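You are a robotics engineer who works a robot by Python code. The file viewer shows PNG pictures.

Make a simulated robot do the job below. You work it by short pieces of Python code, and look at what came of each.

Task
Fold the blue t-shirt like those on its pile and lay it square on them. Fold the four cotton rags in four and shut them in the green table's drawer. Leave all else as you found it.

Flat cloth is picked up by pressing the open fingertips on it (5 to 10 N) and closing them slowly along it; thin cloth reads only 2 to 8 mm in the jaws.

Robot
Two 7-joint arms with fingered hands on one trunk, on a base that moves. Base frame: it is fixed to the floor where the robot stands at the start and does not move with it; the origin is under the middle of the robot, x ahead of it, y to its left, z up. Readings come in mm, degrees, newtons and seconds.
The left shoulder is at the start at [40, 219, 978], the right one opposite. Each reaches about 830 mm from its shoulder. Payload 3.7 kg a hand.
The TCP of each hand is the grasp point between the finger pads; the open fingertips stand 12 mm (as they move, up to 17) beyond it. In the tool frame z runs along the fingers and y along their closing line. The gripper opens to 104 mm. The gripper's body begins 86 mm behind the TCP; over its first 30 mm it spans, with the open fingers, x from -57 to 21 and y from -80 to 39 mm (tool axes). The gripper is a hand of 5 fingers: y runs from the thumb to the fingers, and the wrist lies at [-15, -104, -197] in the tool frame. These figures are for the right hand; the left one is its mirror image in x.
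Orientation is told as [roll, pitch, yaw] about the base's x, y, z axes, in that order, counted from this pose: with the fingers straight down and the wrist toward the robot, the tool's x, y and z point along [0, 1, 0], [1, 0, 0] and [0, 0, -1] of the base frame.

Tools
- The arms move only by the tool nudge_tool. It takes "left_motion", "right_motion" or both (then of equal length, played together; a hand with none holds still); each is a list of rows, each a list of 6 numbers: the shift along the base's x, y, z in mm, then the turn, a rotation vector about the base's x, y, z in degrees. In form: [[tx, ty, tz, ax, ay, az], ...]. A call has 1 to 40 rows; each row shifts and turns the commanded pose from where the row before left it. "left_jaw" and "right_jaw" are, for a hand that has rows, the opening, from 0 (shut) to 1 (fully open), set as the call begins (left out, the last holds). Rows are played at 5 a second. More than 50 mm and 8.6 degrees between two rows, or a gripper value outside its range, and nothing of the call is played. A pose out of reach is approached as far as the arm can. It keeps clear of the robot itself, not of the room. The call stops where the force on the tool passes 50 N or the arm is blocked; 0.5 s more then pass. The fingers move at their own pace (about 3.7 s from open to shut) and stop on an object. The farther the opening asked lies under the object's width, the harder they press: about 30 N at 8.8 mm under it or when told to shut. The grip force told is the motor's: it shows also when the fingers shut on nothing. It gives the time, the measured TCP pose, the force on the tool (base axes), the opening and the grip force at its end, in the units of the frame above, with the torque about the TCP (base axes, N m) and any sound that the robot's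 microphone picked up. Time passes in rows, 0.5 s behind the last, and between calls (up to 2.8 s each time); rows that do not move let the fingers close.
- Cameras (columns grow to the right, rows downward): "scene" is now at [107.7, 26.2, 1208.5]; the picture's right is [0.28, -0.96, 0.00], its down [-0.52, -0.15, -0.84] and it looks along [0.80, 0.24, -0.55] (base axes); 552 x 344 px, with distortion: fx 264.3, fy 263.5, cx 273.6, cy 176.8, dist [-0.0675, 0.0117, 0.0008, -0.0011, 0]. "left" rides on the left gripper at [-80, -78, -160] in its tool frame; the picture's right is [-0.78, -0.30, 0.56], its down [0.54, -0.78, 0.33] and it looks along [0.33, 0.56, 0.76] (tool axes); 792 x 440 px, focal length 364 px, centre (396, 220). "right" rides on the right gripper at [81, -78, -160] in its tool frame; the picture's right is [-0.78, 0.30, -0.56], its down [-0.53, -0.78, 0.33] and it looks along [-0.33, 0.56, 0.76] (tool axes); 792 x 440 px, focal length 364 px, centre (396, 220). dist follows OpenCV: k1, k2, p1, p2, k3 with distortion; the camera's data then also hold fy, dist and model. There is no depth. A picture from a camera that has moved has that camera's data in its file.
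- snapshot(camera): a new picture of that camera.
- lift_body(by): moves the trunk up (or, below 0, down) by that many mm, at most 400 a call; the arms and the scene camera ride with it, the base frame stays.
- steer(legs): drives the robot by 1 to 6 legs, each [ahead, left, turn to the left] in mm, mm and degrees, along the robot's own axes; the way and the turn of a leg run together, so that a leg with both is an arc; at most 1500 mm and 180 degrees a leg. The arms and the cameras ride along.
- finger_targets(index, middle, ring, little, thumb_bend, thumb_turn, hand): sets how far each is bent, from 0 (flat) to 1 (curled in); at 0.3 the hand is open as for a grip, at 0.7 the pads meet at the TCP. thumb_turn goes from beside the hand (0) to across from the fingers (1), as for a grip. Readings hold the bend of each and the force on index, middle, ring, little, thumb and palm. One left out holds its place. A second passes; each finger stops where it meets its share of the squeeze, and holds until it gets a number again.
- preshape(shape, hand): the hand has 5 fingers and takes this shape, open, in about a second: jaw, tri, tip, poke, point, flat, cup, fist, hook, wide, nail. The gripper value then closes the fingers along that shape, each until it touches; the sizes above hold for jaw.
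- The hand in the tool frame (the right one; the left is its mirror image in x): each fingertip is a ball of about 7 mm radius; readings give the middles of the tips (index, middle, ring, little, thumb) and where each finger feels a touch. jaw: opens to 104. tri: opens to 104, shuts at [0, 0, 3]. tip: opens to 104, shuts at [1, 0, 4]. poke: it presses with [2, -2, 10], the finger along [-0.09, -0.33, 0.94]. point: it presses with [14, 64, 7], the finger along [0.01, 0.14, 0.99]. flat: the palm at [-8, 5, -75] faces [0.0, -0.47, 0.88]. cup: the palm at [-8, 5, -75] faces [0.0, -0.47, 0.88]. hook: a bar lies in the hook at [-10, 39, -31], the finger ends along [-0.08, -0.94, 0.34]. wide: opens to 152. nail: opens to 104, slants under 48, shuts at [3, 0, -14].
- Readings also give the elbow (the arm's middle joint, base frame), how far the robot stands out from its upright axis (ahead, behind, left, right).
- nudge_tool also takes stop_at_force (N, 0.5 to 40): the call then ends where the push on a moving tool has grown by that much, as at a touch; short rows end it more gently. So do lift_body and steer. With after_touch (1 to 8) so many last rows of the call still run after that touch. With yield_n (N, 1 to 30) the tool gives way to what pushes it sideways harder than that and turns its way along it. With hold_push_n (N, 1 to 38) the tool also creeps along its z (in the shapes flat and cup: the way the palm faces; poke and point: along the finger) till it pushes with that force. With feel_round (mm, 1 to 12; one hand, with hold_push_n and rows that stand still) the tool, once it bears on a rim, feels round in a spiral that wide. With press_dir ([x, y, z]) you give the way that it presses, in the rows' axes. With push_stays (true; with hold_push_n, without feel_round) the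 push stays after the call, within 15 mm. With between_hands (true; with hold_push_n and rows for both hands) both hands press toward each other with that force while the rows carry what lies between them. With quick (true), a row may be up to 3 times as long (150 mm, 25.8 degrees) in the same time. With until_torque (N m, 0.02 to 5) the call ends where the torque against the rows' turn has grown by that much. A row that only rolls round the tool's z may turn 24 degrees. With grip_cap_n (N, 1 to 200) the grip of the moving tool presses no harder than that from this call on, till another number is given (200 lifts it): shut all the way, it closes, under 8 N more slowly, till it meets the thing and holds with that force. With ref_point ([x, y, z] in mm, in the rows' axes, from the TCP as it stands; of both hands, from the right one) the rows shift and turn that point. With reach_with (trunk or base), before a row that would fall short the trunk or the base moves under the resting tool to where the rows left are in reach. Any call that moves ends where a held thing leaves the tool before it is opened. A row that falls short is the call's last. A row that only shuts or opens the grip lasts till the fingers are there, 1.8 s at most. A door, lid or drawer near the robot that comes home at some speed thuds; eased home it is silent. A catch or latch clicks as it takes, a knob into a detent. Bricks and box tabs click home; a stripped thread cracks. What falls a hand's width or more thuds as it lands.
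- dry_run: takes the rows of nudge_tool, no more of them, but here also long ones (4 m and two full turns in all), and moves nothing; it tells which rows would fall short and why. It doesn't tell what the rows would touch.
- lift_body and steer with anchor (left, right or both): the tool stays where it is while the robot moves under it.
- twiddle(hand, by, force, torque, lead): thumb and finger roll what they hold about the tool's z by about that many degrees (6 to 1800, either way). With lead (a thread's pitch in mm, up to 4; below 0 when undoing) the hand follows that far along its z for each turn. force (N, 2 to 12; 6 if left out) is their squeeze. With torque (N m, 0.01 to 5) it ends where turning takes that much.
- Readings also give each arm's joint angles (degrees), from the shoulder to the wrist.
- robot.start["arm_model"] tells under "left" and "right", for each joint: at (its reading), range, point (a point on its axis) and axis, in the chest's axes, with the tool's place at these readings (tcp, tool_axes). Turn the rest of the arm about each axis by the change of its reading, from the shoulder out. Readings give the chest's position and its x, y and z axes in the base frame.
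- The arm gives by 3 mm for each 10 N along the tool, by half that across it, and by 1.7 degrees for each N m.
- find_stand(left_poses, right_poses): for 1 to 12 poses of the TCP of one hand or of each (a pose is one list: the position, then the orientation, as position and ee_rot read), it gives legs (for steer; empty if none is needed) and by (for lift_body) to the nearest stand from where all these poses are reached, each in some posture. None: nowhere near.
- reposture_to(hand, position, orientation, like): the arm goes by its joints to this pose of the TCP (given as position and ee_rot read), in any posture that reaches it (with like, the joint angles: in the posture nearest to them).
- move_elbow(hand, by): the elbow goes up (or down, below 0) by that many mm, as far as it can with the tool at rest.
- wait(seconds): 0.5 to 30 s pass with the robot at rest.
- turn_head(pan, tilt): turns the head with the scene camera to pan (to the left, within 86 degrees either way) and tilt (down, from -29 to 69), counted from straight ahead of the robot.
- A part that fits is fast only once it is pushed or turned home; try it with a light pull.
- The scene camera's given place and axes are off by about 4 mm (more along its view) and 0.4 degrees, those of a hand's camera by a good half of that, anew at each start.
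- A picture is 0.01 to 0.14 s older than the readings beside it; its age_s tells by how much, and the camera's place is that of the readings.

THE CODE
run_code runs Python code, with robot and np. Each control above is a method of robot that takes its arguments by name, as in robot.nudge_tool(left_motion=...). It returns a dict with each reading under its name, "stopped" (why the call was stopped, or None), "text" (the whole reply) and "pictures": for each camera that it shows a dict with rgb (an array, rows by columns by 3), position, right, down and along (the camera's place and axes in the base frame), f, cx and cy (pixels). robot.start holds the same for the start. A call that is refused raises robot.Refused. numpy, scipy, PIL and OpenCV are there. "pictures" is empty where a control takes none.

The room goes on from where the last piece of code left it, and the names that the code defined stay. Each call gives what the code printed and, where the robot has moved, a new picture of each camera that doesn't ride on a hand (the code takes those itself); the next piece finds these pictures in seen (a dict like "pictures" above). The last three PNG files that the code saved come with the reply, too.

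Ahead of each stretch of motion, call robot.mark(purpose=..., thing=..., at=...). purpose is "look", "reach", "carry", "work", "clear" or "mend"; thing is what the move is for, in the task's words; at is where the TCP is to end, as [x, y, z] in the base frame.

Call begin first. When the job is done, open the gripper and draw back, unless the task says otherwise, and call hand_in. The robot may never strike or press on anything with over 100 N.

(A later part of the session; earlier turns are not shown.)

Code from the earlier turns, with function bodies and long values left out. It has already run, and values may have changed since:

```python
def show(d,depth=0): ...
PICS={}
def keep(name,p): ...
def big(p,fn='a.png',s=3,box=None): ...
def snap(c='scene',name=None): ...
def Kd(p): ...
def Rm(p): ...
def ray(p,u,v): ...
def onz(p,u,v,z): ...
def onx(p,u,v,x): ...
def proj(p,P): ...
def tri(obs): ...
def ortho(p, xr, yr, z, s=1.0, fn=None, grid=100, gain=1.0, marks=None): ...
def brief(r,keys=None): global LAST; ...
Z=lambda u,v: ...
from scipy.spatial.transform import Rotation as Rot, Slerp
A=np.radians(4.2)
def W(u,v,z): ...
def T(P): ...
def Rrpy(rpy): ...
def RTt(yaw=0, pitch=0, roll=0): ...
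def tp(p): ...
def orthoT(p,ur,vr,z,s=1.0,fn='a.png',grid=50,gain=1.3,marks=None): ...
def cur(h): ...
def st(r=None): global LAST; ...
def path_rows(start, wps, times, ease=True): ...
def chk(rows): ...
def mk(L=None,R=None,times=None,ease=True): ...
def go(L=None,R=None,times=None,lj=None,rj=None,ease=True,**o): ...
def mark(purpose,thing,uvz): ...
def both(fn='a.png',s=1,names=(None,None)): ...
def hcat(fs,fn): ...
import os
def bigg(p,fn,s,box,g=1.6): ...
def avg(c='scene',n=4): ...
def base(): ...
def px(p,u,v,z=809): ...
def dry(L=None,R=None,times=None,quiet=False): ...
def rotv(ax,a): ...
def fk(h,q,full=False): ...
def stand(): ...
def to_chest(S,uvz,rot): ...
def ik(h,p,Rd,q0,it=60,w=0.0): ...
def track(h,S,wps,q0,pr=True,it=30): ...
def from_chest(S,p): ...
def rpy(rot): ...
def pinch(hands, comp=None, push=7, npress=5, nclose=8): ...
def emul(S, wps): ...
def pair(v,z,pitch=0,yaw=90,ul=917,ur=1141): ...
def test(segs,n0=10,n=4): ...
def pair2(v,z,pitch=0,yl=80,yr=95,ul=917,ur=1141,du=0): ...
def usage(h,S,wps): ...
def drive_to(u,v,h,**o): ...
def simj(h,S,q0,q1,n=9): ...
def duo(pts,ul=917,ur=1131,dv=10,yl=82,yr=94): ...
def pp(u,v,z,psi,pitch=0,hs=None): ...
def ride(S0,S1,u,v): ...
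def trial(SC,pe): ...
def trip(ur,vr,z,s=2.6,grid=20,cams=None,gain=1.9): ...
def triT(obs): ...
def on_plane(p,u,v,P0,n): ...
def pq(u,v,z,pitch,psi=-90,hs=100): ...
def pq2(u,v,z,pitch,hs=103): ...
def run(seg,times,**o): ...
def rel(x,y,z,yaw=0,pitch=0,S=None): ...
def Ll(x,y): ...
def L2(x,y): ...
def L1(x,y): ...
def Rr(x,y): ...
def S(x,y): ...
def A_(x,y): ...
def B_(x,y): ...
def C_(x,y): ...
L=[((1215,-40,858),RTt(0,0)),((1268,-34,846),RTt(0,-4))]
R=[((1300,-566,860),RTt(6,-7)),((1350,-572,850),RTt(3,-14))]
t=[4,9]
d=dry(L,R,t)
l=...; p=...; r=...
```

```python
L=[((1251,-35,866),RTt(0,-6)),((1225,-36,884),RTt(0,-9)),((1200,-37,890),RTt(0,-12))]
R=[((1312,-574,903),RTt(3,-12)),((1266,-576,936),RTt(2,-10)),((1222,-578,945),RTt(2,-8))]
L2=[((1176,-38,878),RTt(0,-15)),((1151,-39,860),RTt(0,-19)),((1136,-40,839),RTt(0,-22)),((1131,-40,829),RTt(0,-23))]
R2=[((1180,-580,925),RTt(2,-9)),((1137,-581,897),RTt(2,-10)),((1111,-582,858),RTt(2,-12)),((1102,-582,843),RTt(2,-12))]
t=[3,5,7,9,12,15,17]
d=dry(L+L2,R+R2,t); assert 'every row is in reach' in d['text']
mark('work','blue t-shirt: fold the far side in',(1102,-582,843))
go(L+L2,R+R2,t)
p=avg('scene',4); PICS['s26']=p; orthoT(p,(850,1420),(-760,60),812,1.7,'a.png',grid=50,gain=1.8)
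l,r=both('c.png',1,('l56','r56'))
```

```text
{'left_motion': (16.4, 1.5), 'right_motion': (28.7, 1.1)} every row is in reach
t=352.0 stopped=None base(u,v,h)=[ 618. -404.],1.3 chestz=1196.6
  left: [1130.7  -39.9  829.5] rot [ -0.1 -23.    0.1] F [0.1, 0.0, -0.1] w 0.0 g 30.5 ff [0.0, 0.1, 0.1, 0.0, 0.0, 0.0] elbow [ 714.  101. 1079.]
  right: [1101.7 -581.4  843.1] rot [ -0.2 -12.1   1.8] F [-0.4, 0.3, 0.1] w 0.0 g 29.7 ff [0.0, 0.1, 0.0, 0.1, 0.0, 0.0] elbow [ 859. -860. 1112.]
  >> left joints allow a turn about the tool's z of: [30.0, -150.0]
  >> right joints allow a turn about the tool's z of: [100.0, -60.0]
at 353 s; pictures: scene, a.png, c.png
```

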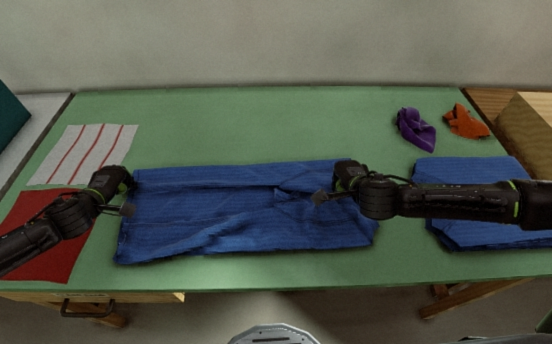

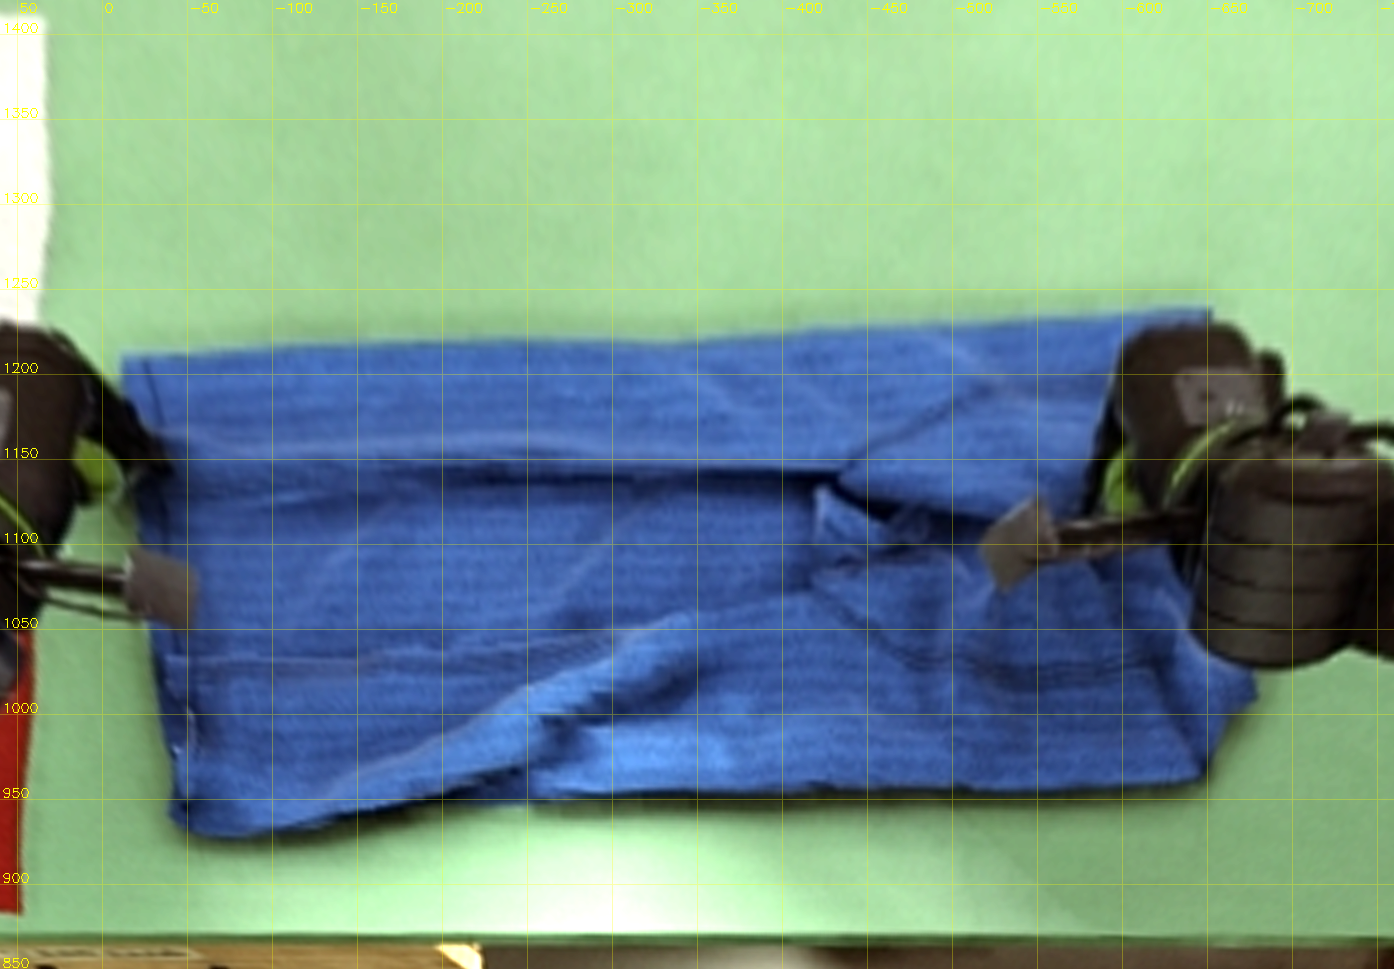

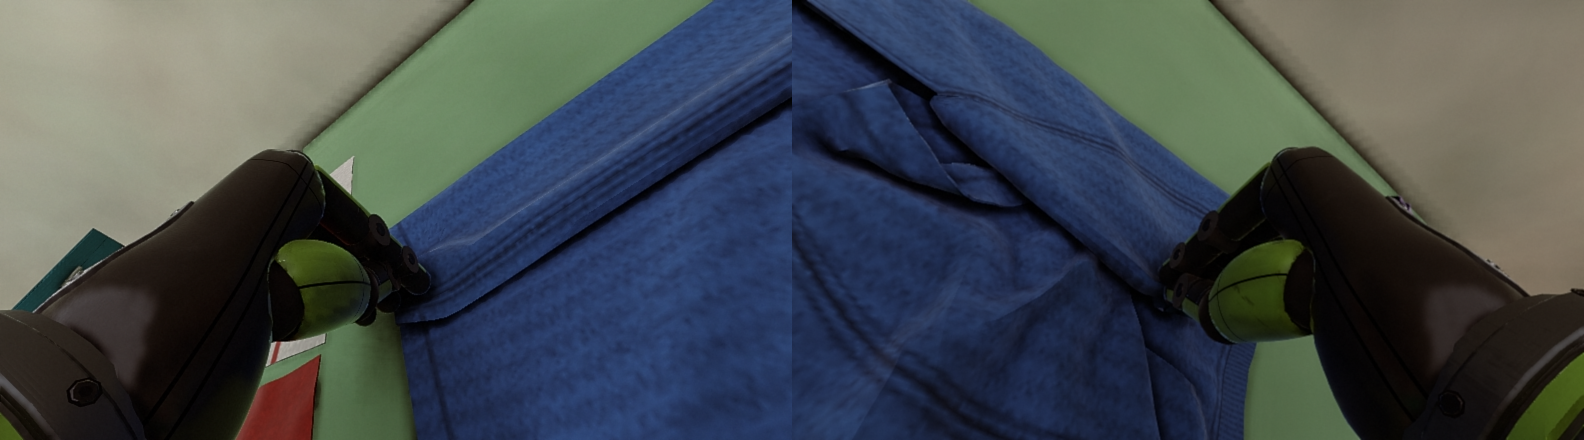

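```python
def pr(v,z,pitch,un=980,uf=1212,tl=-2,tr=3,psi=-90,dv=0):
    Rz=Rot.from_euler('z',psi,degrees=True); Ry=Rot.from_euler('y',pitch,degrees=True); RA=Rot.from_euler('z',A)
    return ((uf,v-dv,z),RA*Rz*Ry*Rot.from_euler('z',tl,degrees=True)),((un,v+dv,z),RA*Rz*Ry*Rot.from_euler('z',tr,degrees=True))
SA=(600,-400,-44,1196); SB=(600,50,-44,1196)
segA=[pr(-635,930,0),pr(-635,825,2),pr(-690,900,8),pr(-770,985,10)]
segB=[pr(-320,985,10),pr(-260,950,-10),pr(-210,890,-25),pr(-190,850,-32)]
ql=np.array(LAST['left_joint angles']); qr=np.array(LAST['right_joint angles'])
for S,seg in ((SA,segA),(SB,segB)):
    a=track('left',S,[s[0] for s in seg],ql); b=track('right',S,[s[1] for s in seg],qr); ql=a[-1][0]; qr=b[-1][0]
for h in ('left','right'): print([j['range'] for j in robot.start['arm_model'][h]['joints']] if 'joints' in robot.start['arm_model'][h] else robot.start['arm_model'][h].keys())
```

```text
l [1212 -635  930] [ 74.  46. -75.  69.  97. -57. -32.] err 0 0 elbow [265. 433. -60.]
l [1212 -635  825] [ 59.  39. -64.  59.  89. -54. -40.] err 0 0 elbow [ 267.  402. -124.]
l [1212 -690  900] [ 71.  27. -64.  48.  83. -67. -35.] err 0 0 elbow [316. 348. -84.]
l [1212 -770  985] [ 85.  10. -63.  22.  80. -73. -39.] err 16 1 elbow [354. 254. -18.]
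r [ 980 -635  930] [  92.  -13. -105.   80.   69. -102.  136.] err 0 0 elbow [ 344. -129.    4.]
r [ 980 -635  825] [  70.  -12. -101.   73.   47. -102.  131.] err 0 0 elbow [ 326. -134. -105.]
r [ 980 -690  900] [  86.   -2. -102.   80.   65.  -95.  128.] err 0 0 elbow [ 354. -187.  -25.]
r [ 980 -770  985] [  99.    6. -102.   78.   76.  -92.  115.] err 0 0 elbow [ 353. -234.   45.]
l [1212 -320  985] [ 85.   9. -62.  22.  79. -74. -39.] err 16 1 elbow [354. 254. -19.]
l [1212 -260  950] [ 64.  33. -50.  60.  85. -59. -37.] err 0 0 elbow [ 291.  380. -107.]
l [1212 -210  890] [ 41.  38. -30.  68.  94. -50. -56.] err 0 0 elbow [ 219.  406. -182.]
l [1212 -190  850] [ 30.  31. -13.  64.  96. -54. -73.] err 0 0 elbow [ 194.  378. -226.]
r [ 980 -320  985] [  99.    6. -103.   78.   77.  -91.  115.] err 0 0 elbow [ 353. -234.   46.]
r [ 980 -260  950] [  96.   -9. -111.   81.   66. -102.  133.] err 0 0 elbow [ 348. -150.   29.]
r [ 980 -210  890] [  81.  -20. -116.   70.   49. -112.  137.] err 23 2 elbow [326. -94. -55.]
r [ 980 -190  850] [  53.  -20.  -98.   58.    0. -112.  117.] err 44 7 elbow [ 270.  -92. -177.]
dict_keys(['at', 'range', 'point', 'axis', 'slides', 'tcp', 'tool_axes'])
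dict_keys(['at', 'range', 'point', 'axis', 'slides', 'tcp', 'tool_axes'])
at 353 s; pictures: none, as the robot has not moved
```

```python
print(robot.start['arm_model']['left']['range'],robot.start['arm_model']['right']['range'])
ql0=np.array([59,39,-64,59,89,-54,-40.]); qr0=np.array([70,-12,-101,73,47,-102,131.])
def feas(S,pair):
    a=track('left',S,[pair[0]],ql0,False,40)[0]; b=track('right',S,[pair[1]],qr0,False,40)[0]
    return a,b
for su,hh in ((600,-44),(620,-44),(620,-52),(640,-52),(600,-55),(620,-60)):
    print('stand',su,hh)
    for z,pt in ((825,2),(985,5),(850,-30)):
        s=''
        for off in (200,240,280,320,360,400,440,480):
            a,b=feas((su,0,hh,1196),pr(-off,z,pt))
            s+=f" {off}:{'L' if a[1]>1 or a[2]>0.5 or a[0][3]<32 else '.'}{'R' if b[1]>1 or b[2]>0.5 else '.'}"
        print('  ',z,pt,s)
```

```text
[[-66.0, 170.0], [-23.0, 147.0], [-147.0, 147.0], [2.0, 144.0], [-164.0, 164.0], [-115.0, 115.0], [-172.0, 172.0]] [[-66.0, 170.0], [-23.0, 147.0], [-147.0, 147.0], [2.0, 144.0], [-164.0, 164.0], [-115.0, 115.0], [-172.0, 172.0]]
stand 600 -44
   825 2  200:.. 240:.. 280:.. 320:L. 360:L. 400:L. 440:L. 480:L.
   985 5  200:.. 240:.. 280:.. 320:.. 360:L. 400:L. 440:L. 480:L.
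   850 -30  200:.R 240:.R 280:.R 320:.R 360:.R 400:L. 440:L. 480:L.
stand 620 -44
   825 2  200:.. 240:.. 280:.. 320:.. 360:L. 400:L. 440:L. 480:L.
   985 5  200:.. 240:.. 280:.. 320:.. 360:.. 400:L. 440:L. 480:L.
   850 -30  200:.R 240:.R 280:.R 320:.R 360:.R 400:.R 440:L. 480:L.
stand 620 -52
   825 2  200:.R 240:.. 280:.. 320:.. 360:.. 400:L. 440:L. 480:L.
   985 5  200:.R 240:.. 280:.. 320:.. 360:.. 400:.. 440:L. 480:L.
   850 -30  200:.R 240:.R 280:.R 320:.. 360:.. 400:.. 440:.. 480:L.
stand 640 -52
   825 2  200:.. 240:.. 280:.. 320:.. 360:.. 400:.. 440:L. 480:L.
   985 5  200:.. 240:.. 280:.. 320:.. 360:.. 400:.. 440:L. 480:L.
   850 -30  200:.R 240:.R 280:.R 320:.R 360:.R 400:.. 440:.. 480:L.
stand 600 -55
   825 2  200:.R 240:.R 280:.. 320:.. 360:.. 400:L. 440:L. 480:L.
   985 5  200:.R 240:.R 280:.. 320:.. 360:.. 400:.. 440:L. 480:L.
   850 -30  200:.R 240:.R 280:.R 320:.R 360:.R 400:.. 440:.. 480:L.
stand 620 -60
   825 2  200:.R 240:.R 280:.R 320:.. 360:.. 400:.. 440:L. 480:L.
   985 5  200:.R 240:.R 280:.R 320:.. 360:.. 400:.. 440:.. 480:L.
   850 -30  200:.R 240:.R 280:.R 320:.R 360:.R 400:.R 440:.. 480:..
at 353 s; pictures: none, as the robot has not moved
```

```python
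SA=(620,-370,-52,1196)
hv=pr(-635,935,0)
eL=emul(SA,[hv[0]])[0]; eR=emul(SA,[hv[1]])[0]
print(np.round(eL[0]),np.round(eR[0]))
L=[((1131,-40,830),RTt(0,-23)),((1126,-40,875),RTt(0,-20)),((1150,-60,920),RTt(-15,-10)),eL]
R=[((1102,-582,844),RTt(2,-12)),((1100,-580,890),RTt(2,-10)),((1075,-450,935),RTt(-15,-4)),eR]
t=[6,9,14,21]
d=dry(L,R,t); assert 'every row is in reach' in d['text']
mark('clear','blue t-shirt: far side',eR[0])
go(L,R,t,lj=0.3,rj=0.3)
p=avg('scene',5); PICS['s27']=p; orthoT(p,(880,1320),(-760,60),815,1.7,'a.png',grid=50,gain=1.8)
orthoT(p,(920,1270),(-720,-400),818,3.4,'b.png',grid=20,gain=2.2)
print(LAST['left_joint angles'],LAST['right_joint angles'])
```

```text
[1185.  -90.  936.] [1046. -276.  936.]
{'left_motion': (19.2, 3.7), 'right_motion': (35.3, 3.6)} every row is in reach
t=361.5 stopped=None base(u,v,h)=[ 618. -404.],1.3 chestz=1196.5
  left: [1185.4  -89.7  935.2] rot [  0.   -0.1 -38.7] F [0.2, -0.1, -0.7] w 30.8 g 0.1 ff [0.0, 0.0, 0.0, 0.0, 0.1, 0.1] elbow [ 829.   68. 1132.]
  right: [1046.8 -275.7  935.4] rot [  0.3  -0.1 -33.5] F [-0.2, 0.4, 0.4] w 30.0 g 0.1 ff [0.1, 0.1, 0.0, 0.0, 0.0, 0.1] elbow [ 962. -527. 1157.]
  >> left joints allow a turn about the tool's z of: [60.0, -180.0]
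  >> right joints allow a turn about the tool's z of: [30.0, -210.0]
[68.2, 55.6, -67.9, 80.0, 90.3, -56.5, -22.1] [82.7, -13.2, -94.6, 81.6, 53.8, -109.2, 126.2]
at 362 s; pictures: scene, a.png, b.png
```

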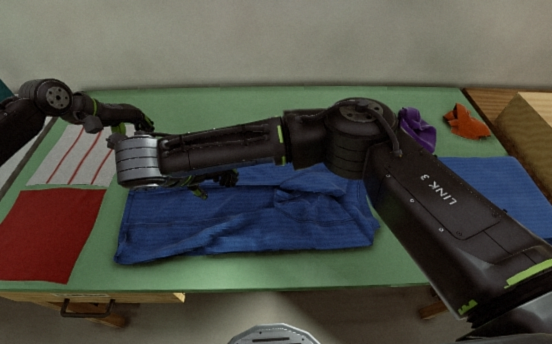

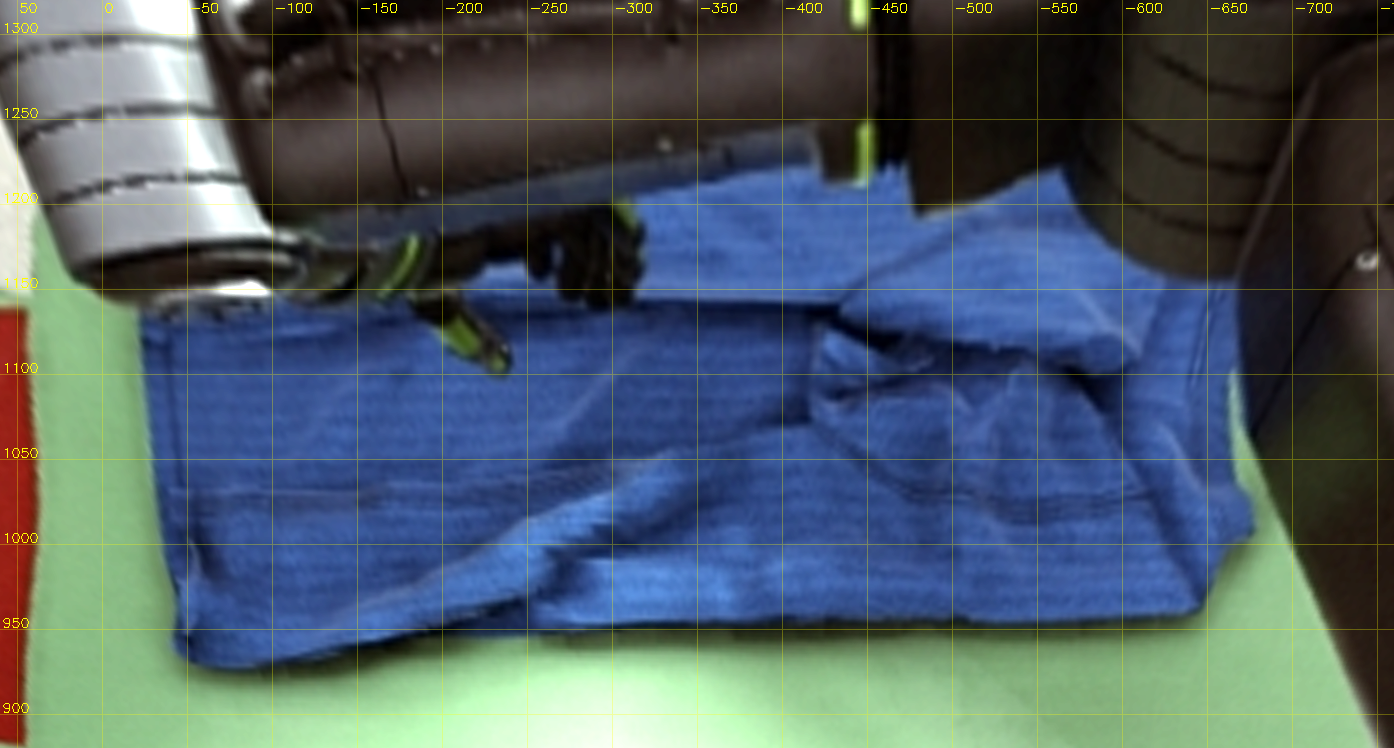

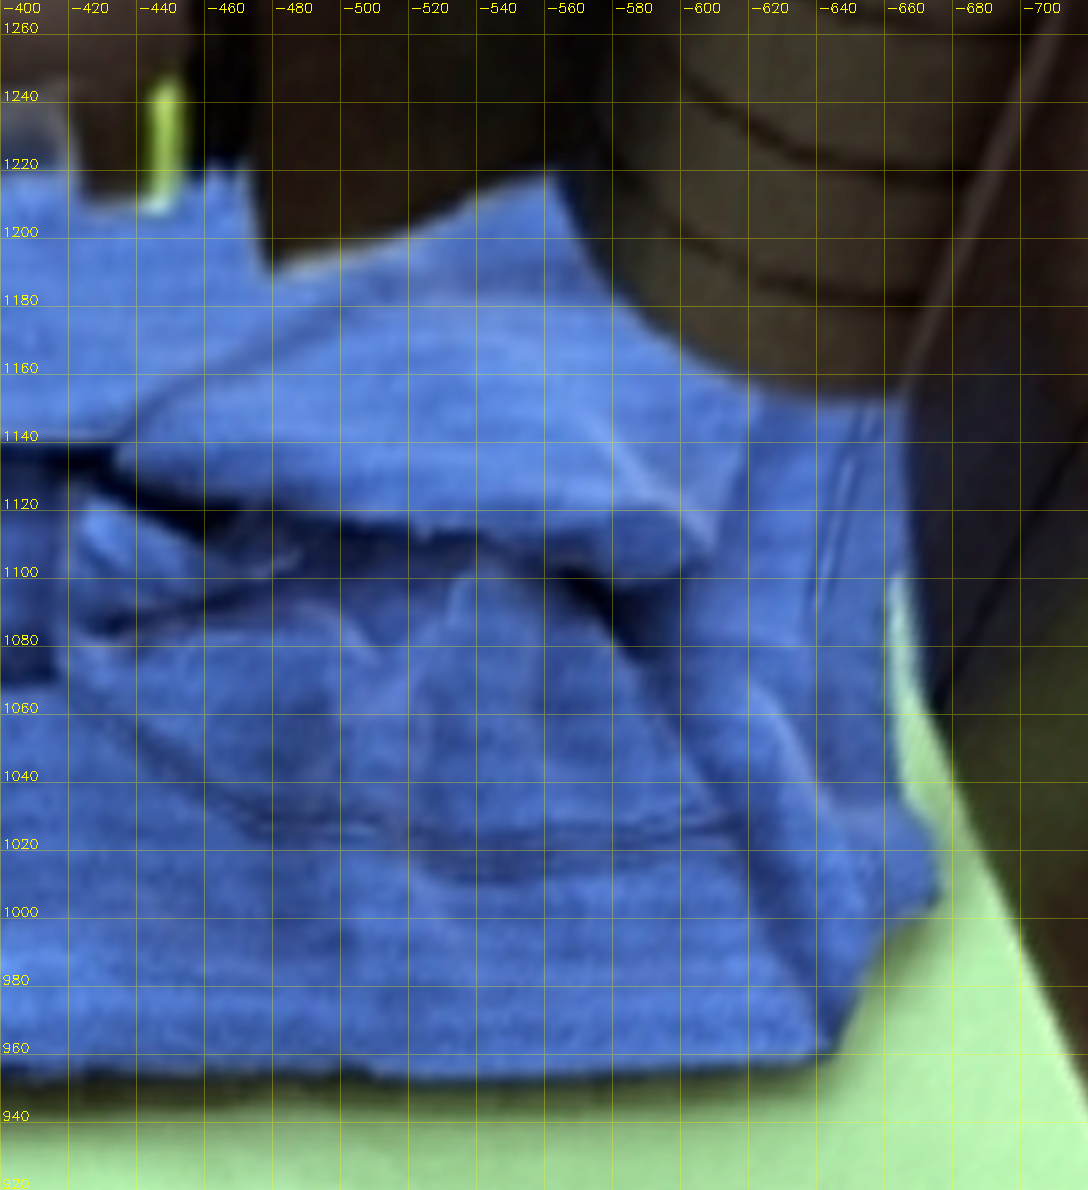

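```python
mark('reach','blue t-shirt: shoulders',(980,-635,935))
drive_to(620,-370,-52)
st(robot.turn_head(pan=38,tilt=52))
l=avg('left',2); r=avg('right',2); p=avg('scene',4); PICS['l57']=l; PICS['r57']=r; PICS['s28']=p
orthoT(l,(930,1270),(-720,-500),815,3.2,'t1.png',grid=20,gain=2.4); orthoT(r,(930,1270),(-720,-500),815,3.2,'t2.png',grid=20,gain=2.4); hcat(['t1.png','t2.png'],'b.png'); os.remove('t1.png'); os.remove('t2.png')
orthoT(p,(880,1320),(-760,60),815,1.7,'a.png',grid=50,gain=1.8)
both('c.png',1)
```

```text
leg [-13.6  32.6 -53.3]
t=364.5 stopped=None base(u,v,h)=[ 618. -370.],-52.9 chestz=1196.6
  left: [1208.9 -649.3  935.4] rot [  0.   -0.1 -93. ] F [0.0, -0.2, -1.0] w 30.8 g 0.1 ff [0.1, 0.0, 0.0, 0.0, 0.0, 0.0] elbow [1129. -267. 1132.]
  right: [ 976.5 -646.6  935.6] rot [  0.2  -0.1 -87.8] F [0.2, 0.1, 0.1] w 30.0 g 0.1 ff [0.0, 0.0, 0.0, 0.1, 0.0, 0.0] elbow [ 723. -723. 1157.]
t=366.0 stopped=None base(u,v,h)=[ 618. -370.],-52.9 chestz=1196.6
  left: [1208.8 -649.8  935.2] rot [  0.   -0.1 -93. ] F [-0.3, -0.2, -0.4] w 30.8 g 0.1 ff [0.0, 0.1, 0.0, 0.0, 0.1, 0.0] elbow [1129. -268. 1132.]
  right: [ 976.4 -647.   935.3] rot [  0.2  -0.1 -87.8] F [0.2, -0.1, 0.1] w 30.0 g 0.1 ff [0.1, 0.1, 0.0, 0.1, 0.1, 0.0] elbow [ 723. -724. 1157.]
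at 366 s; pictures: scene, b.png, a.png, c.png
```

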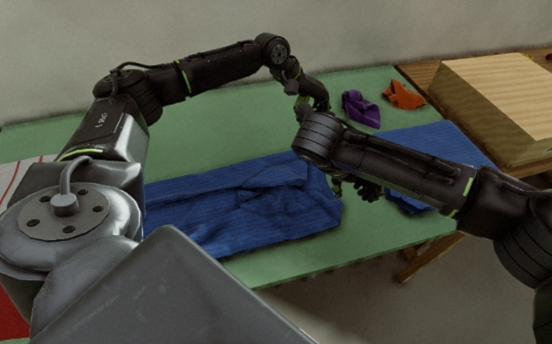

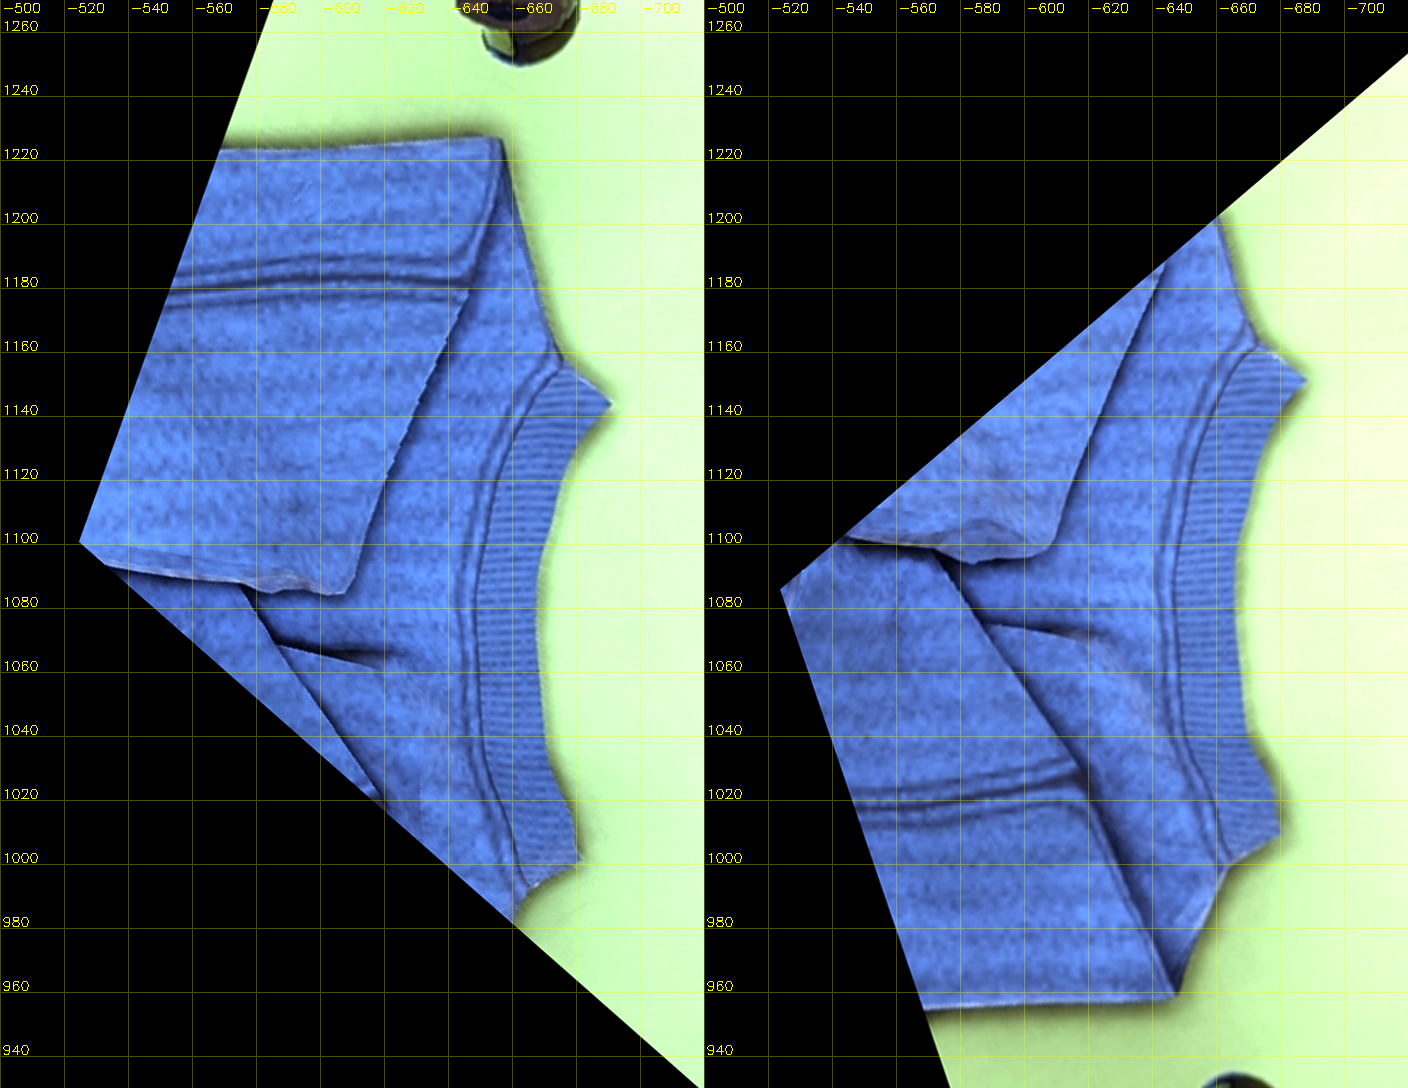

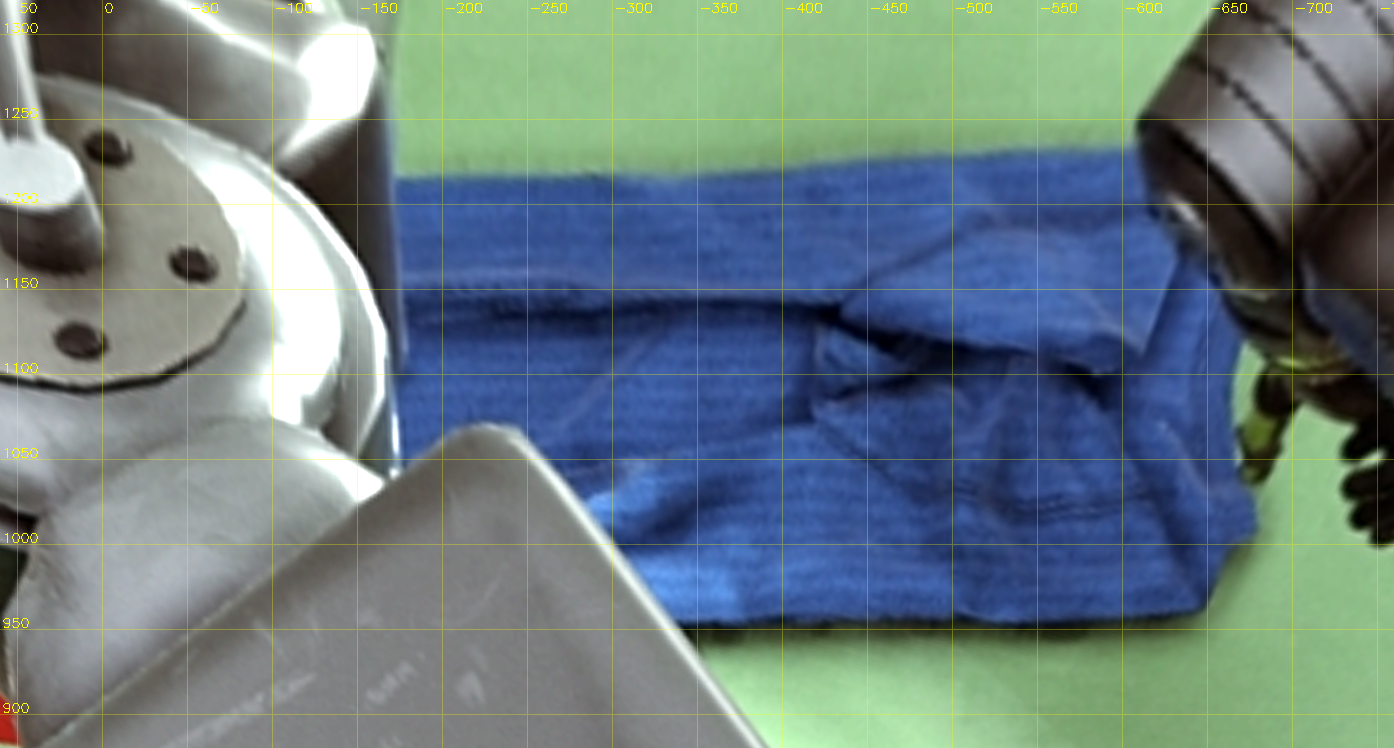

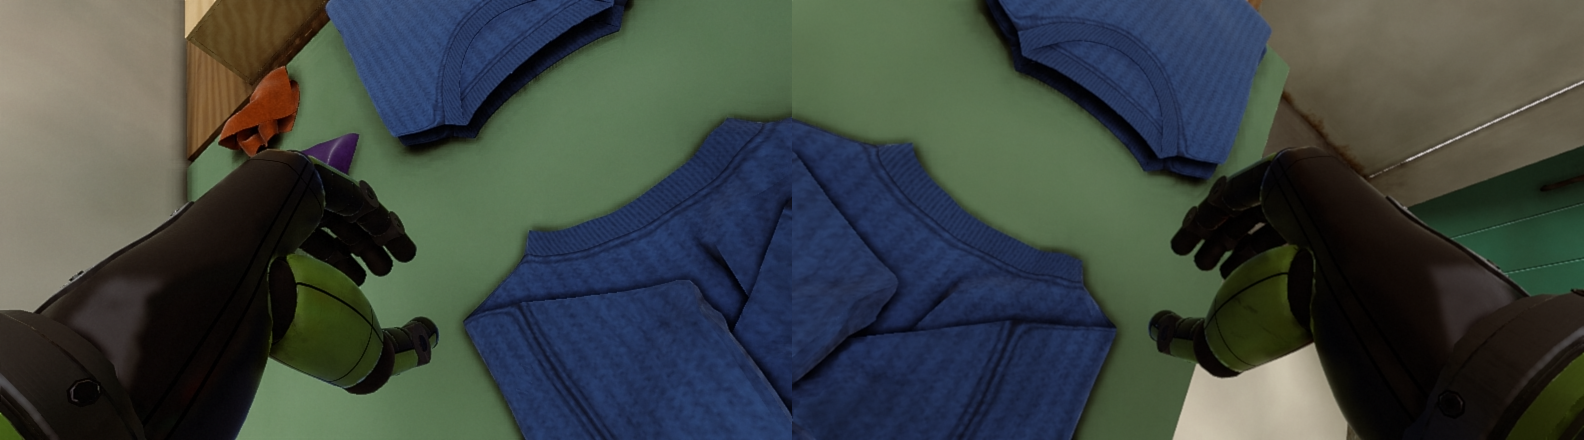

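```python
mark('reach','blue t-shirt: shoulders',(978,-644,820))
def prr(v,z,pitch,un=978,uf=1207,dv=2.5,**k): return pr(v,z,pitch,un=un,uf=uf,dv=dv,**k)
run([prr(-646.5,865,1),prr(-646.5,832,2)],[4,7])
pinch(['left','right'],comp={'left':14,'right':14},push=7)
mark('work','blue t-shirt: fold in half',(978,-672,880))
run([prr(-672,880,6)],[5])
l,r=both('c.png',1,('l58','r58'))
p=avg('scene',3); bigg(p,'a.png',4.5,(140,100,440,280),1.9)
```

```text
{'left_motion': (20.5, 0.4), 'right_motion': (20.5, 0.3)} every row is in reach
t=367.8 stopped=None base(u,v,h)=[ 618. -370.],-52.9 chestz=1196.4
  left: [1207.5 -648.5  831.6] rot [ -0.1   2.1 -91.9] F [0.3, -0.4, -0.4] w 30.8 g 0.1 ff [0.1, 0.1, 0.1, 0.1, 0.1, 0.0] elbow [1118. -283. 1092.]
  right: [ 977.5 -644.3  832.4] rot [  0.3   2.  -87. ] F [0.2, 0.1, 0.0] w 30.0 g 0.0 ff [0.0, 0.1, 0.1, 0.0, 0.1, 0.0] elbow [ 709. -706. 1076.]
  >> left joints allow a turn about the tool's z of: [50.0, -160.0]
  >> right joints allow a turn about the tool's z of: [20.0, -100.0]
t=369.1 stopped=None base(u,v,h)=[ 618. -370.],-52.9 chestz=1196.4
  left: [1207.4 -648.4  817.4] rot [ -0.1   2.  -92. ] F [-0.2, -0.3, 1.3] w 30.8 g 0.0 ff [0.1, 0.0, 0.1, 0.0, 0.1, 0.0] elbow [1116. -285. 1085.]
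  right: [ 977.7 -642.6  818.6] rot [  0.3   2.  -87. ] F [0.5, 0.0, 1.1] w 30.0 g 0.1 ff [0.1, 0.0, 0.1, 0.0, 0.1, 0.0] elbow [ 710. -702. 1069.]
  >> left joints allow a turn about the tool's z of: [50.0, -160.0]
  >> right joints allow a turn about the tool's z of: [20.0, -100.0]
t=371.3 stopped=None base(u,v,h)=[ 618. -370.],-52.9 chestz=1196.3
  left: [1206.8 -662.5  816.8] rot [ -0.1   2.1 -91.8] F [-0.5, 1.8, 6.7] w 0.0 g 30.0 ff [0.0, 0.0, 0.0, 0.0, 0.1, 0.0] elbow [1114. -300. 1082.]
  right: [ 978.8 -657.4  815.6] rot [  0.4   2.  -87. ] F [0.8, 0.2, 2.4] w 0.0 g 29.9 ff [0.1, 0.0, 0.0, 0.0, 0.0, 0.0] elbow [ 705. -707. 1069.]
  >> left joints allow a turn about the tool's z of: [40.0, -150.0]
  >> right joints allow a turn about the tool's z of: [20.0, -100.0]
{'left_motion': (16.0, 1.0), 'right_motion': (16.2, 1.0)} every row is in reach
t=372.9 stopped=None base(u,v,h)=[ 618. -370.],-52.9 chestz=1196.1
  left: [1207.  -673.5  876.2] rot [ -0.1   5.9 -92.3] F [-0.2, 0.3, -0.8] w 0.0 g 30.3 ff [0.0, 0.0, 0.1, 0.0, 0.0, 0.0] elbow [1121. -315. 1109.]
  right: [ 978.  -669.6  879.2] rot [  0.    6.1 -86.9] F [0.2, -0.1, 0.1] w 0.0 g 3.4 ff [0.0, 0.1, 0.0, 0.1, 0.1, 0.1] elbow [ 699. -731. 1096.]
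  >> left joints allow a turn about the tool's z of: [40.0, -140.0]
  >> right joints allow a turn about the tool's z of: [40.0, -180.0]
at 373 s; pictures: scene, c.png, a.png
```

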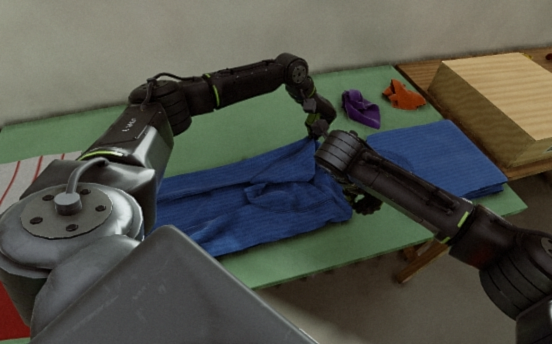

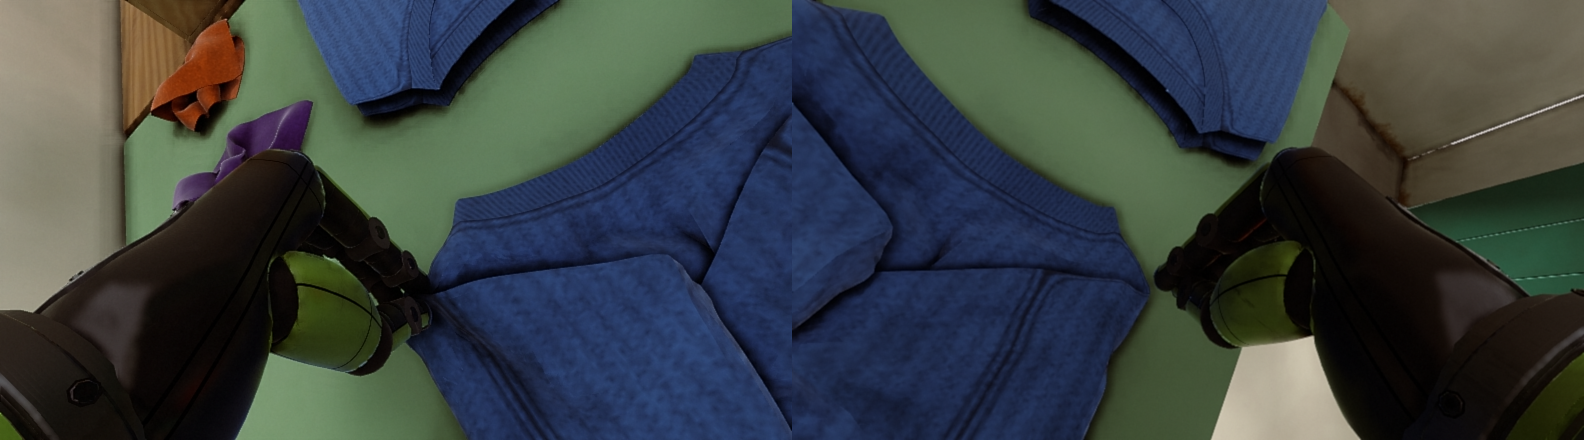

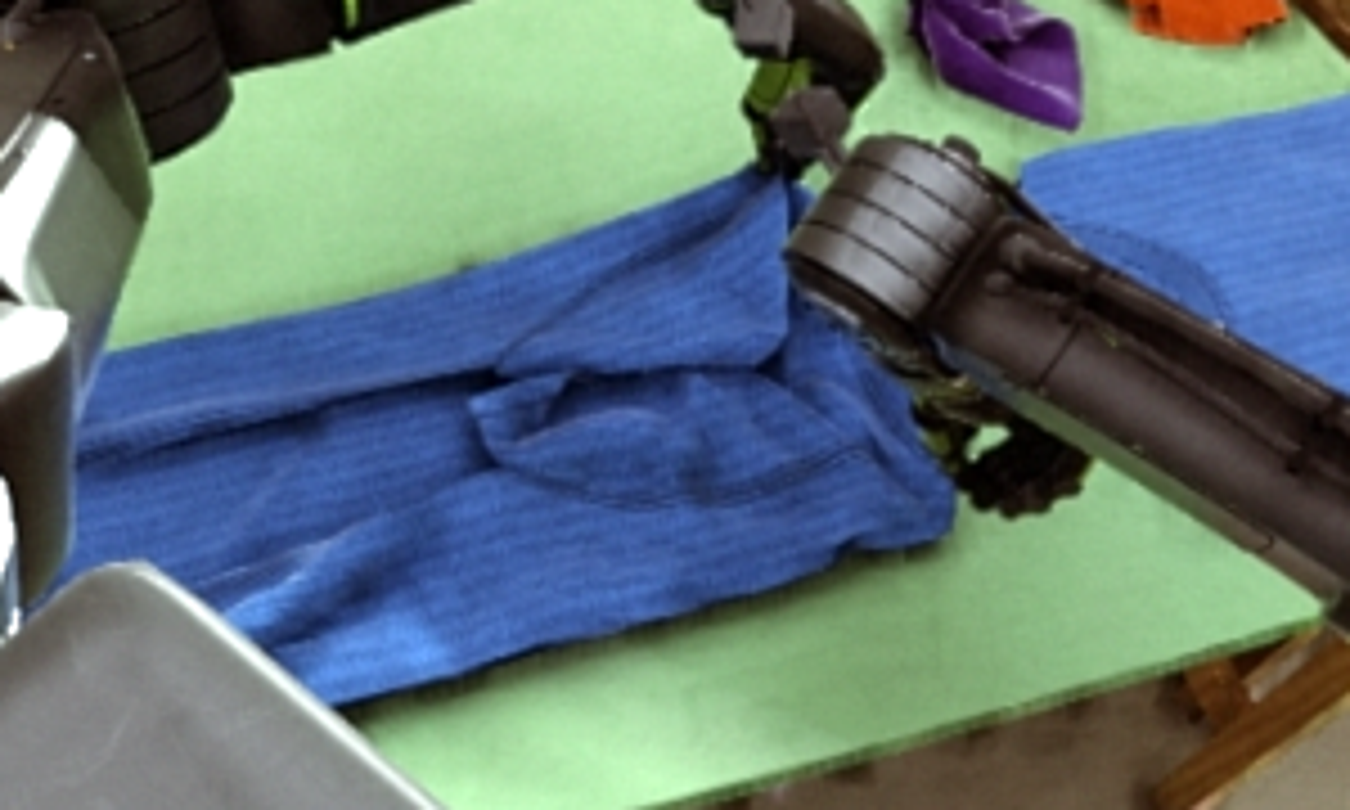

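```python
r=avg('right',2); PICS['r58']=r; p=avg('scene',4); PICS['s29']=p
trip((930,1130),(-720,-540),815,s=4.2,grid=20,cams=(p,r),gain=2.4)
```

```text
at 373 s; pictures: a.png
```

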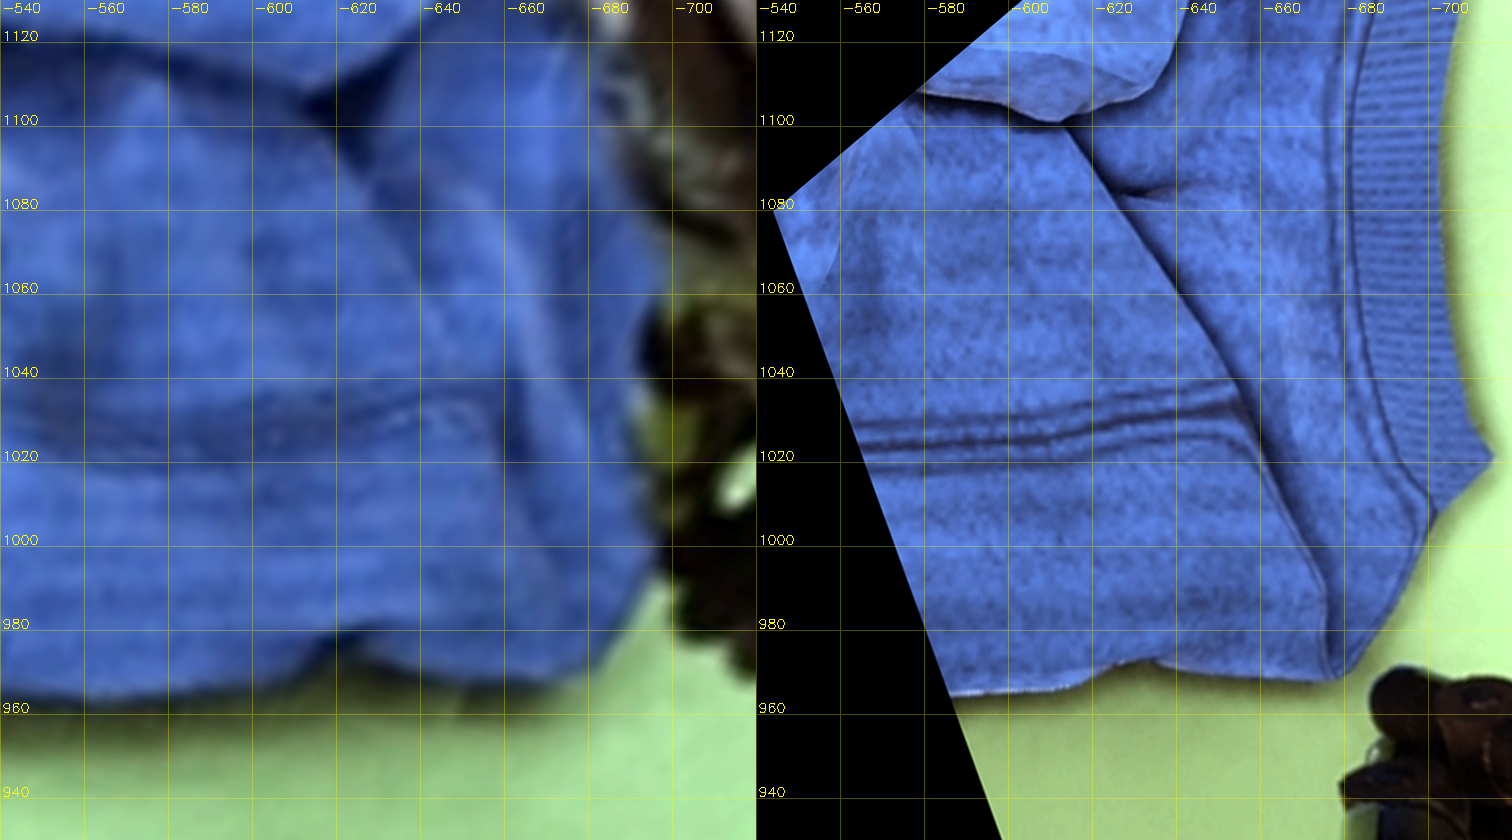

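```python
mark('mend','blue t-shirt: near shoulder, missed by the first pinch',(987,-667,817))
go(None,[((984,-668,868),RTt(-87,4)),((987,-668,845),RTt(-87,3)),((987,-668,826),RTt(-87,3))],[4,7,9],rj=0.3)
pinch(['right'],comp={'right':14},push=7.5,npress=7)
mark('work','blue t-shirt: fold in half',(984,-690,885))
run([prr(-692,888,6,un=982,uf=1209,dv=0)],[5])
l,r=both('c.png',1,('l59','r59'))
p=avg('scene',3); bigg(p,'a.png',4.5,(140,100,440,280),1.9)
print(LAST['left_fingertips'],LAST['right_fingertips'])
```

```text
t=375.5 stopped=None base(u,v,h)=[ 618. -370.],-52.9 chestz=1197.2
  left: [1207.2 -673.6  876. ] rot [ -0.1   5.9 -92.2] F [-0.1, 0.5, -1.0] w 0.0 g 29.9 ff [0.0, 0.0, 0.1, 0.0, 0.1, 0.1] elbow [1121. -315. 1109.]
  right: [ 987.3 -667.3  826.1] rot [ -0.2   3.  -87. ] F [0.3, 0.1, 0.1] w 32.8 g 0.0 ff [0.0, 0.1, 0.0, 0.0, 0.1, 0.0] elbow [ 707. -708. 1075.]
  >> right joints allow a turn about the tool's z of: [20.0, -100.0]
t=377.4 stopped=None base(u,v,h)=[ 618. -370.],-52.9 chestz=1197.2
  left: [1206.9 -673.5  876. ] rot [ -0.1   5.9 -92.2] F [-0.1, 0.4, -1.0] w 0.0 g 29.7 ff [0.0, 0.1, 0.0, 0.0, 0.0, 0.0] elbow [1121. -316. 1109.]
  right: [ 986.9 -667.1  817.3] rot [  0.    3.1 -87. ] F [-1.0, -0.2, 7.6] w 29.6 g 0.0 ff [0.0, 0.0, 0.0, 0.0, 0.1, 0.1] elbow [ 706. -706. 1070.]
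  >> right joints allow a turn about the tool's z of: [20.0, -100.0]
t=379.5 stopped=None base(u,v,h)=[ 618. -370.],-52.9 chestz=1197.2
  left: [1207.  -673.3  876.2] rot [ -0.1   5.9 -92.2] F [-0.1, 0.1, -0.8] w 0.0 g 30.7 ff [0.0, 0.1, 0.0, 0.0, 0.0, 0.0] elbow [1121. -316. 1109.]
  right: [ 989.2 -679.6  816.5] rot [  0.    3.3 -86.8] F [-0.3, 2.0, 6.6] w 0.0 g 30.6 ff [0.0, 0.0, 0.0, 0.0, 0.0, 0.1] elbow [ 704. -709. 1071.]
  >> right joints allow a turn about the tool's z of: [20.0, -90.0]
{'left_motion': (5.5, 0.1), 'right_motion': (18.1, 0.7)} every row is in reach
t=381.1 stopped=None base(u,v,h)=[ 618. -370.],-52.9 chestz=1197.3
  left: [1208.5 -692.8  887.6] rot [ -0.2   5.9 -92.3] F [-0.2, 0.1, -0.5] w 0.0 g 30.0 ff [0.0, 0.1, 0.0, 0.0, 0.1, 0.1] elbow [1118. -335. 1113.]
  right: [ 980.7 -693.2  885. ] rot [  0.6   5.4 -87. ] F [0.5, 0.3, -0.1] w 0.0 g 30.5 ff [0.0, 0.0, 0.0, 0.0, 0.1, 0.1] elbow [ 693. -739. 1098.]
  >> left joints allow a turn about the tool's z of: [40.0, -140.0]
  >> right joints allow a turn about the tool's z of: [40.0, -180.0]
[[-6.1, 0.4, 2.6], [10.9, -0.3, 4.0], [26.9, -0.5, -0.2], [42.5, 0.7, -12.0], [0.4, -12.3, 2.8]] [[6.9, 0.7, 2.9], [-10.2, -1.0, 2.4], [-28.0, -0.7, 0.4], [-43.0, 1.9, -11.6], [-0.9, -11.6, 1.5]]
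at 381 s; pictures: scene, c.png, a.png
```

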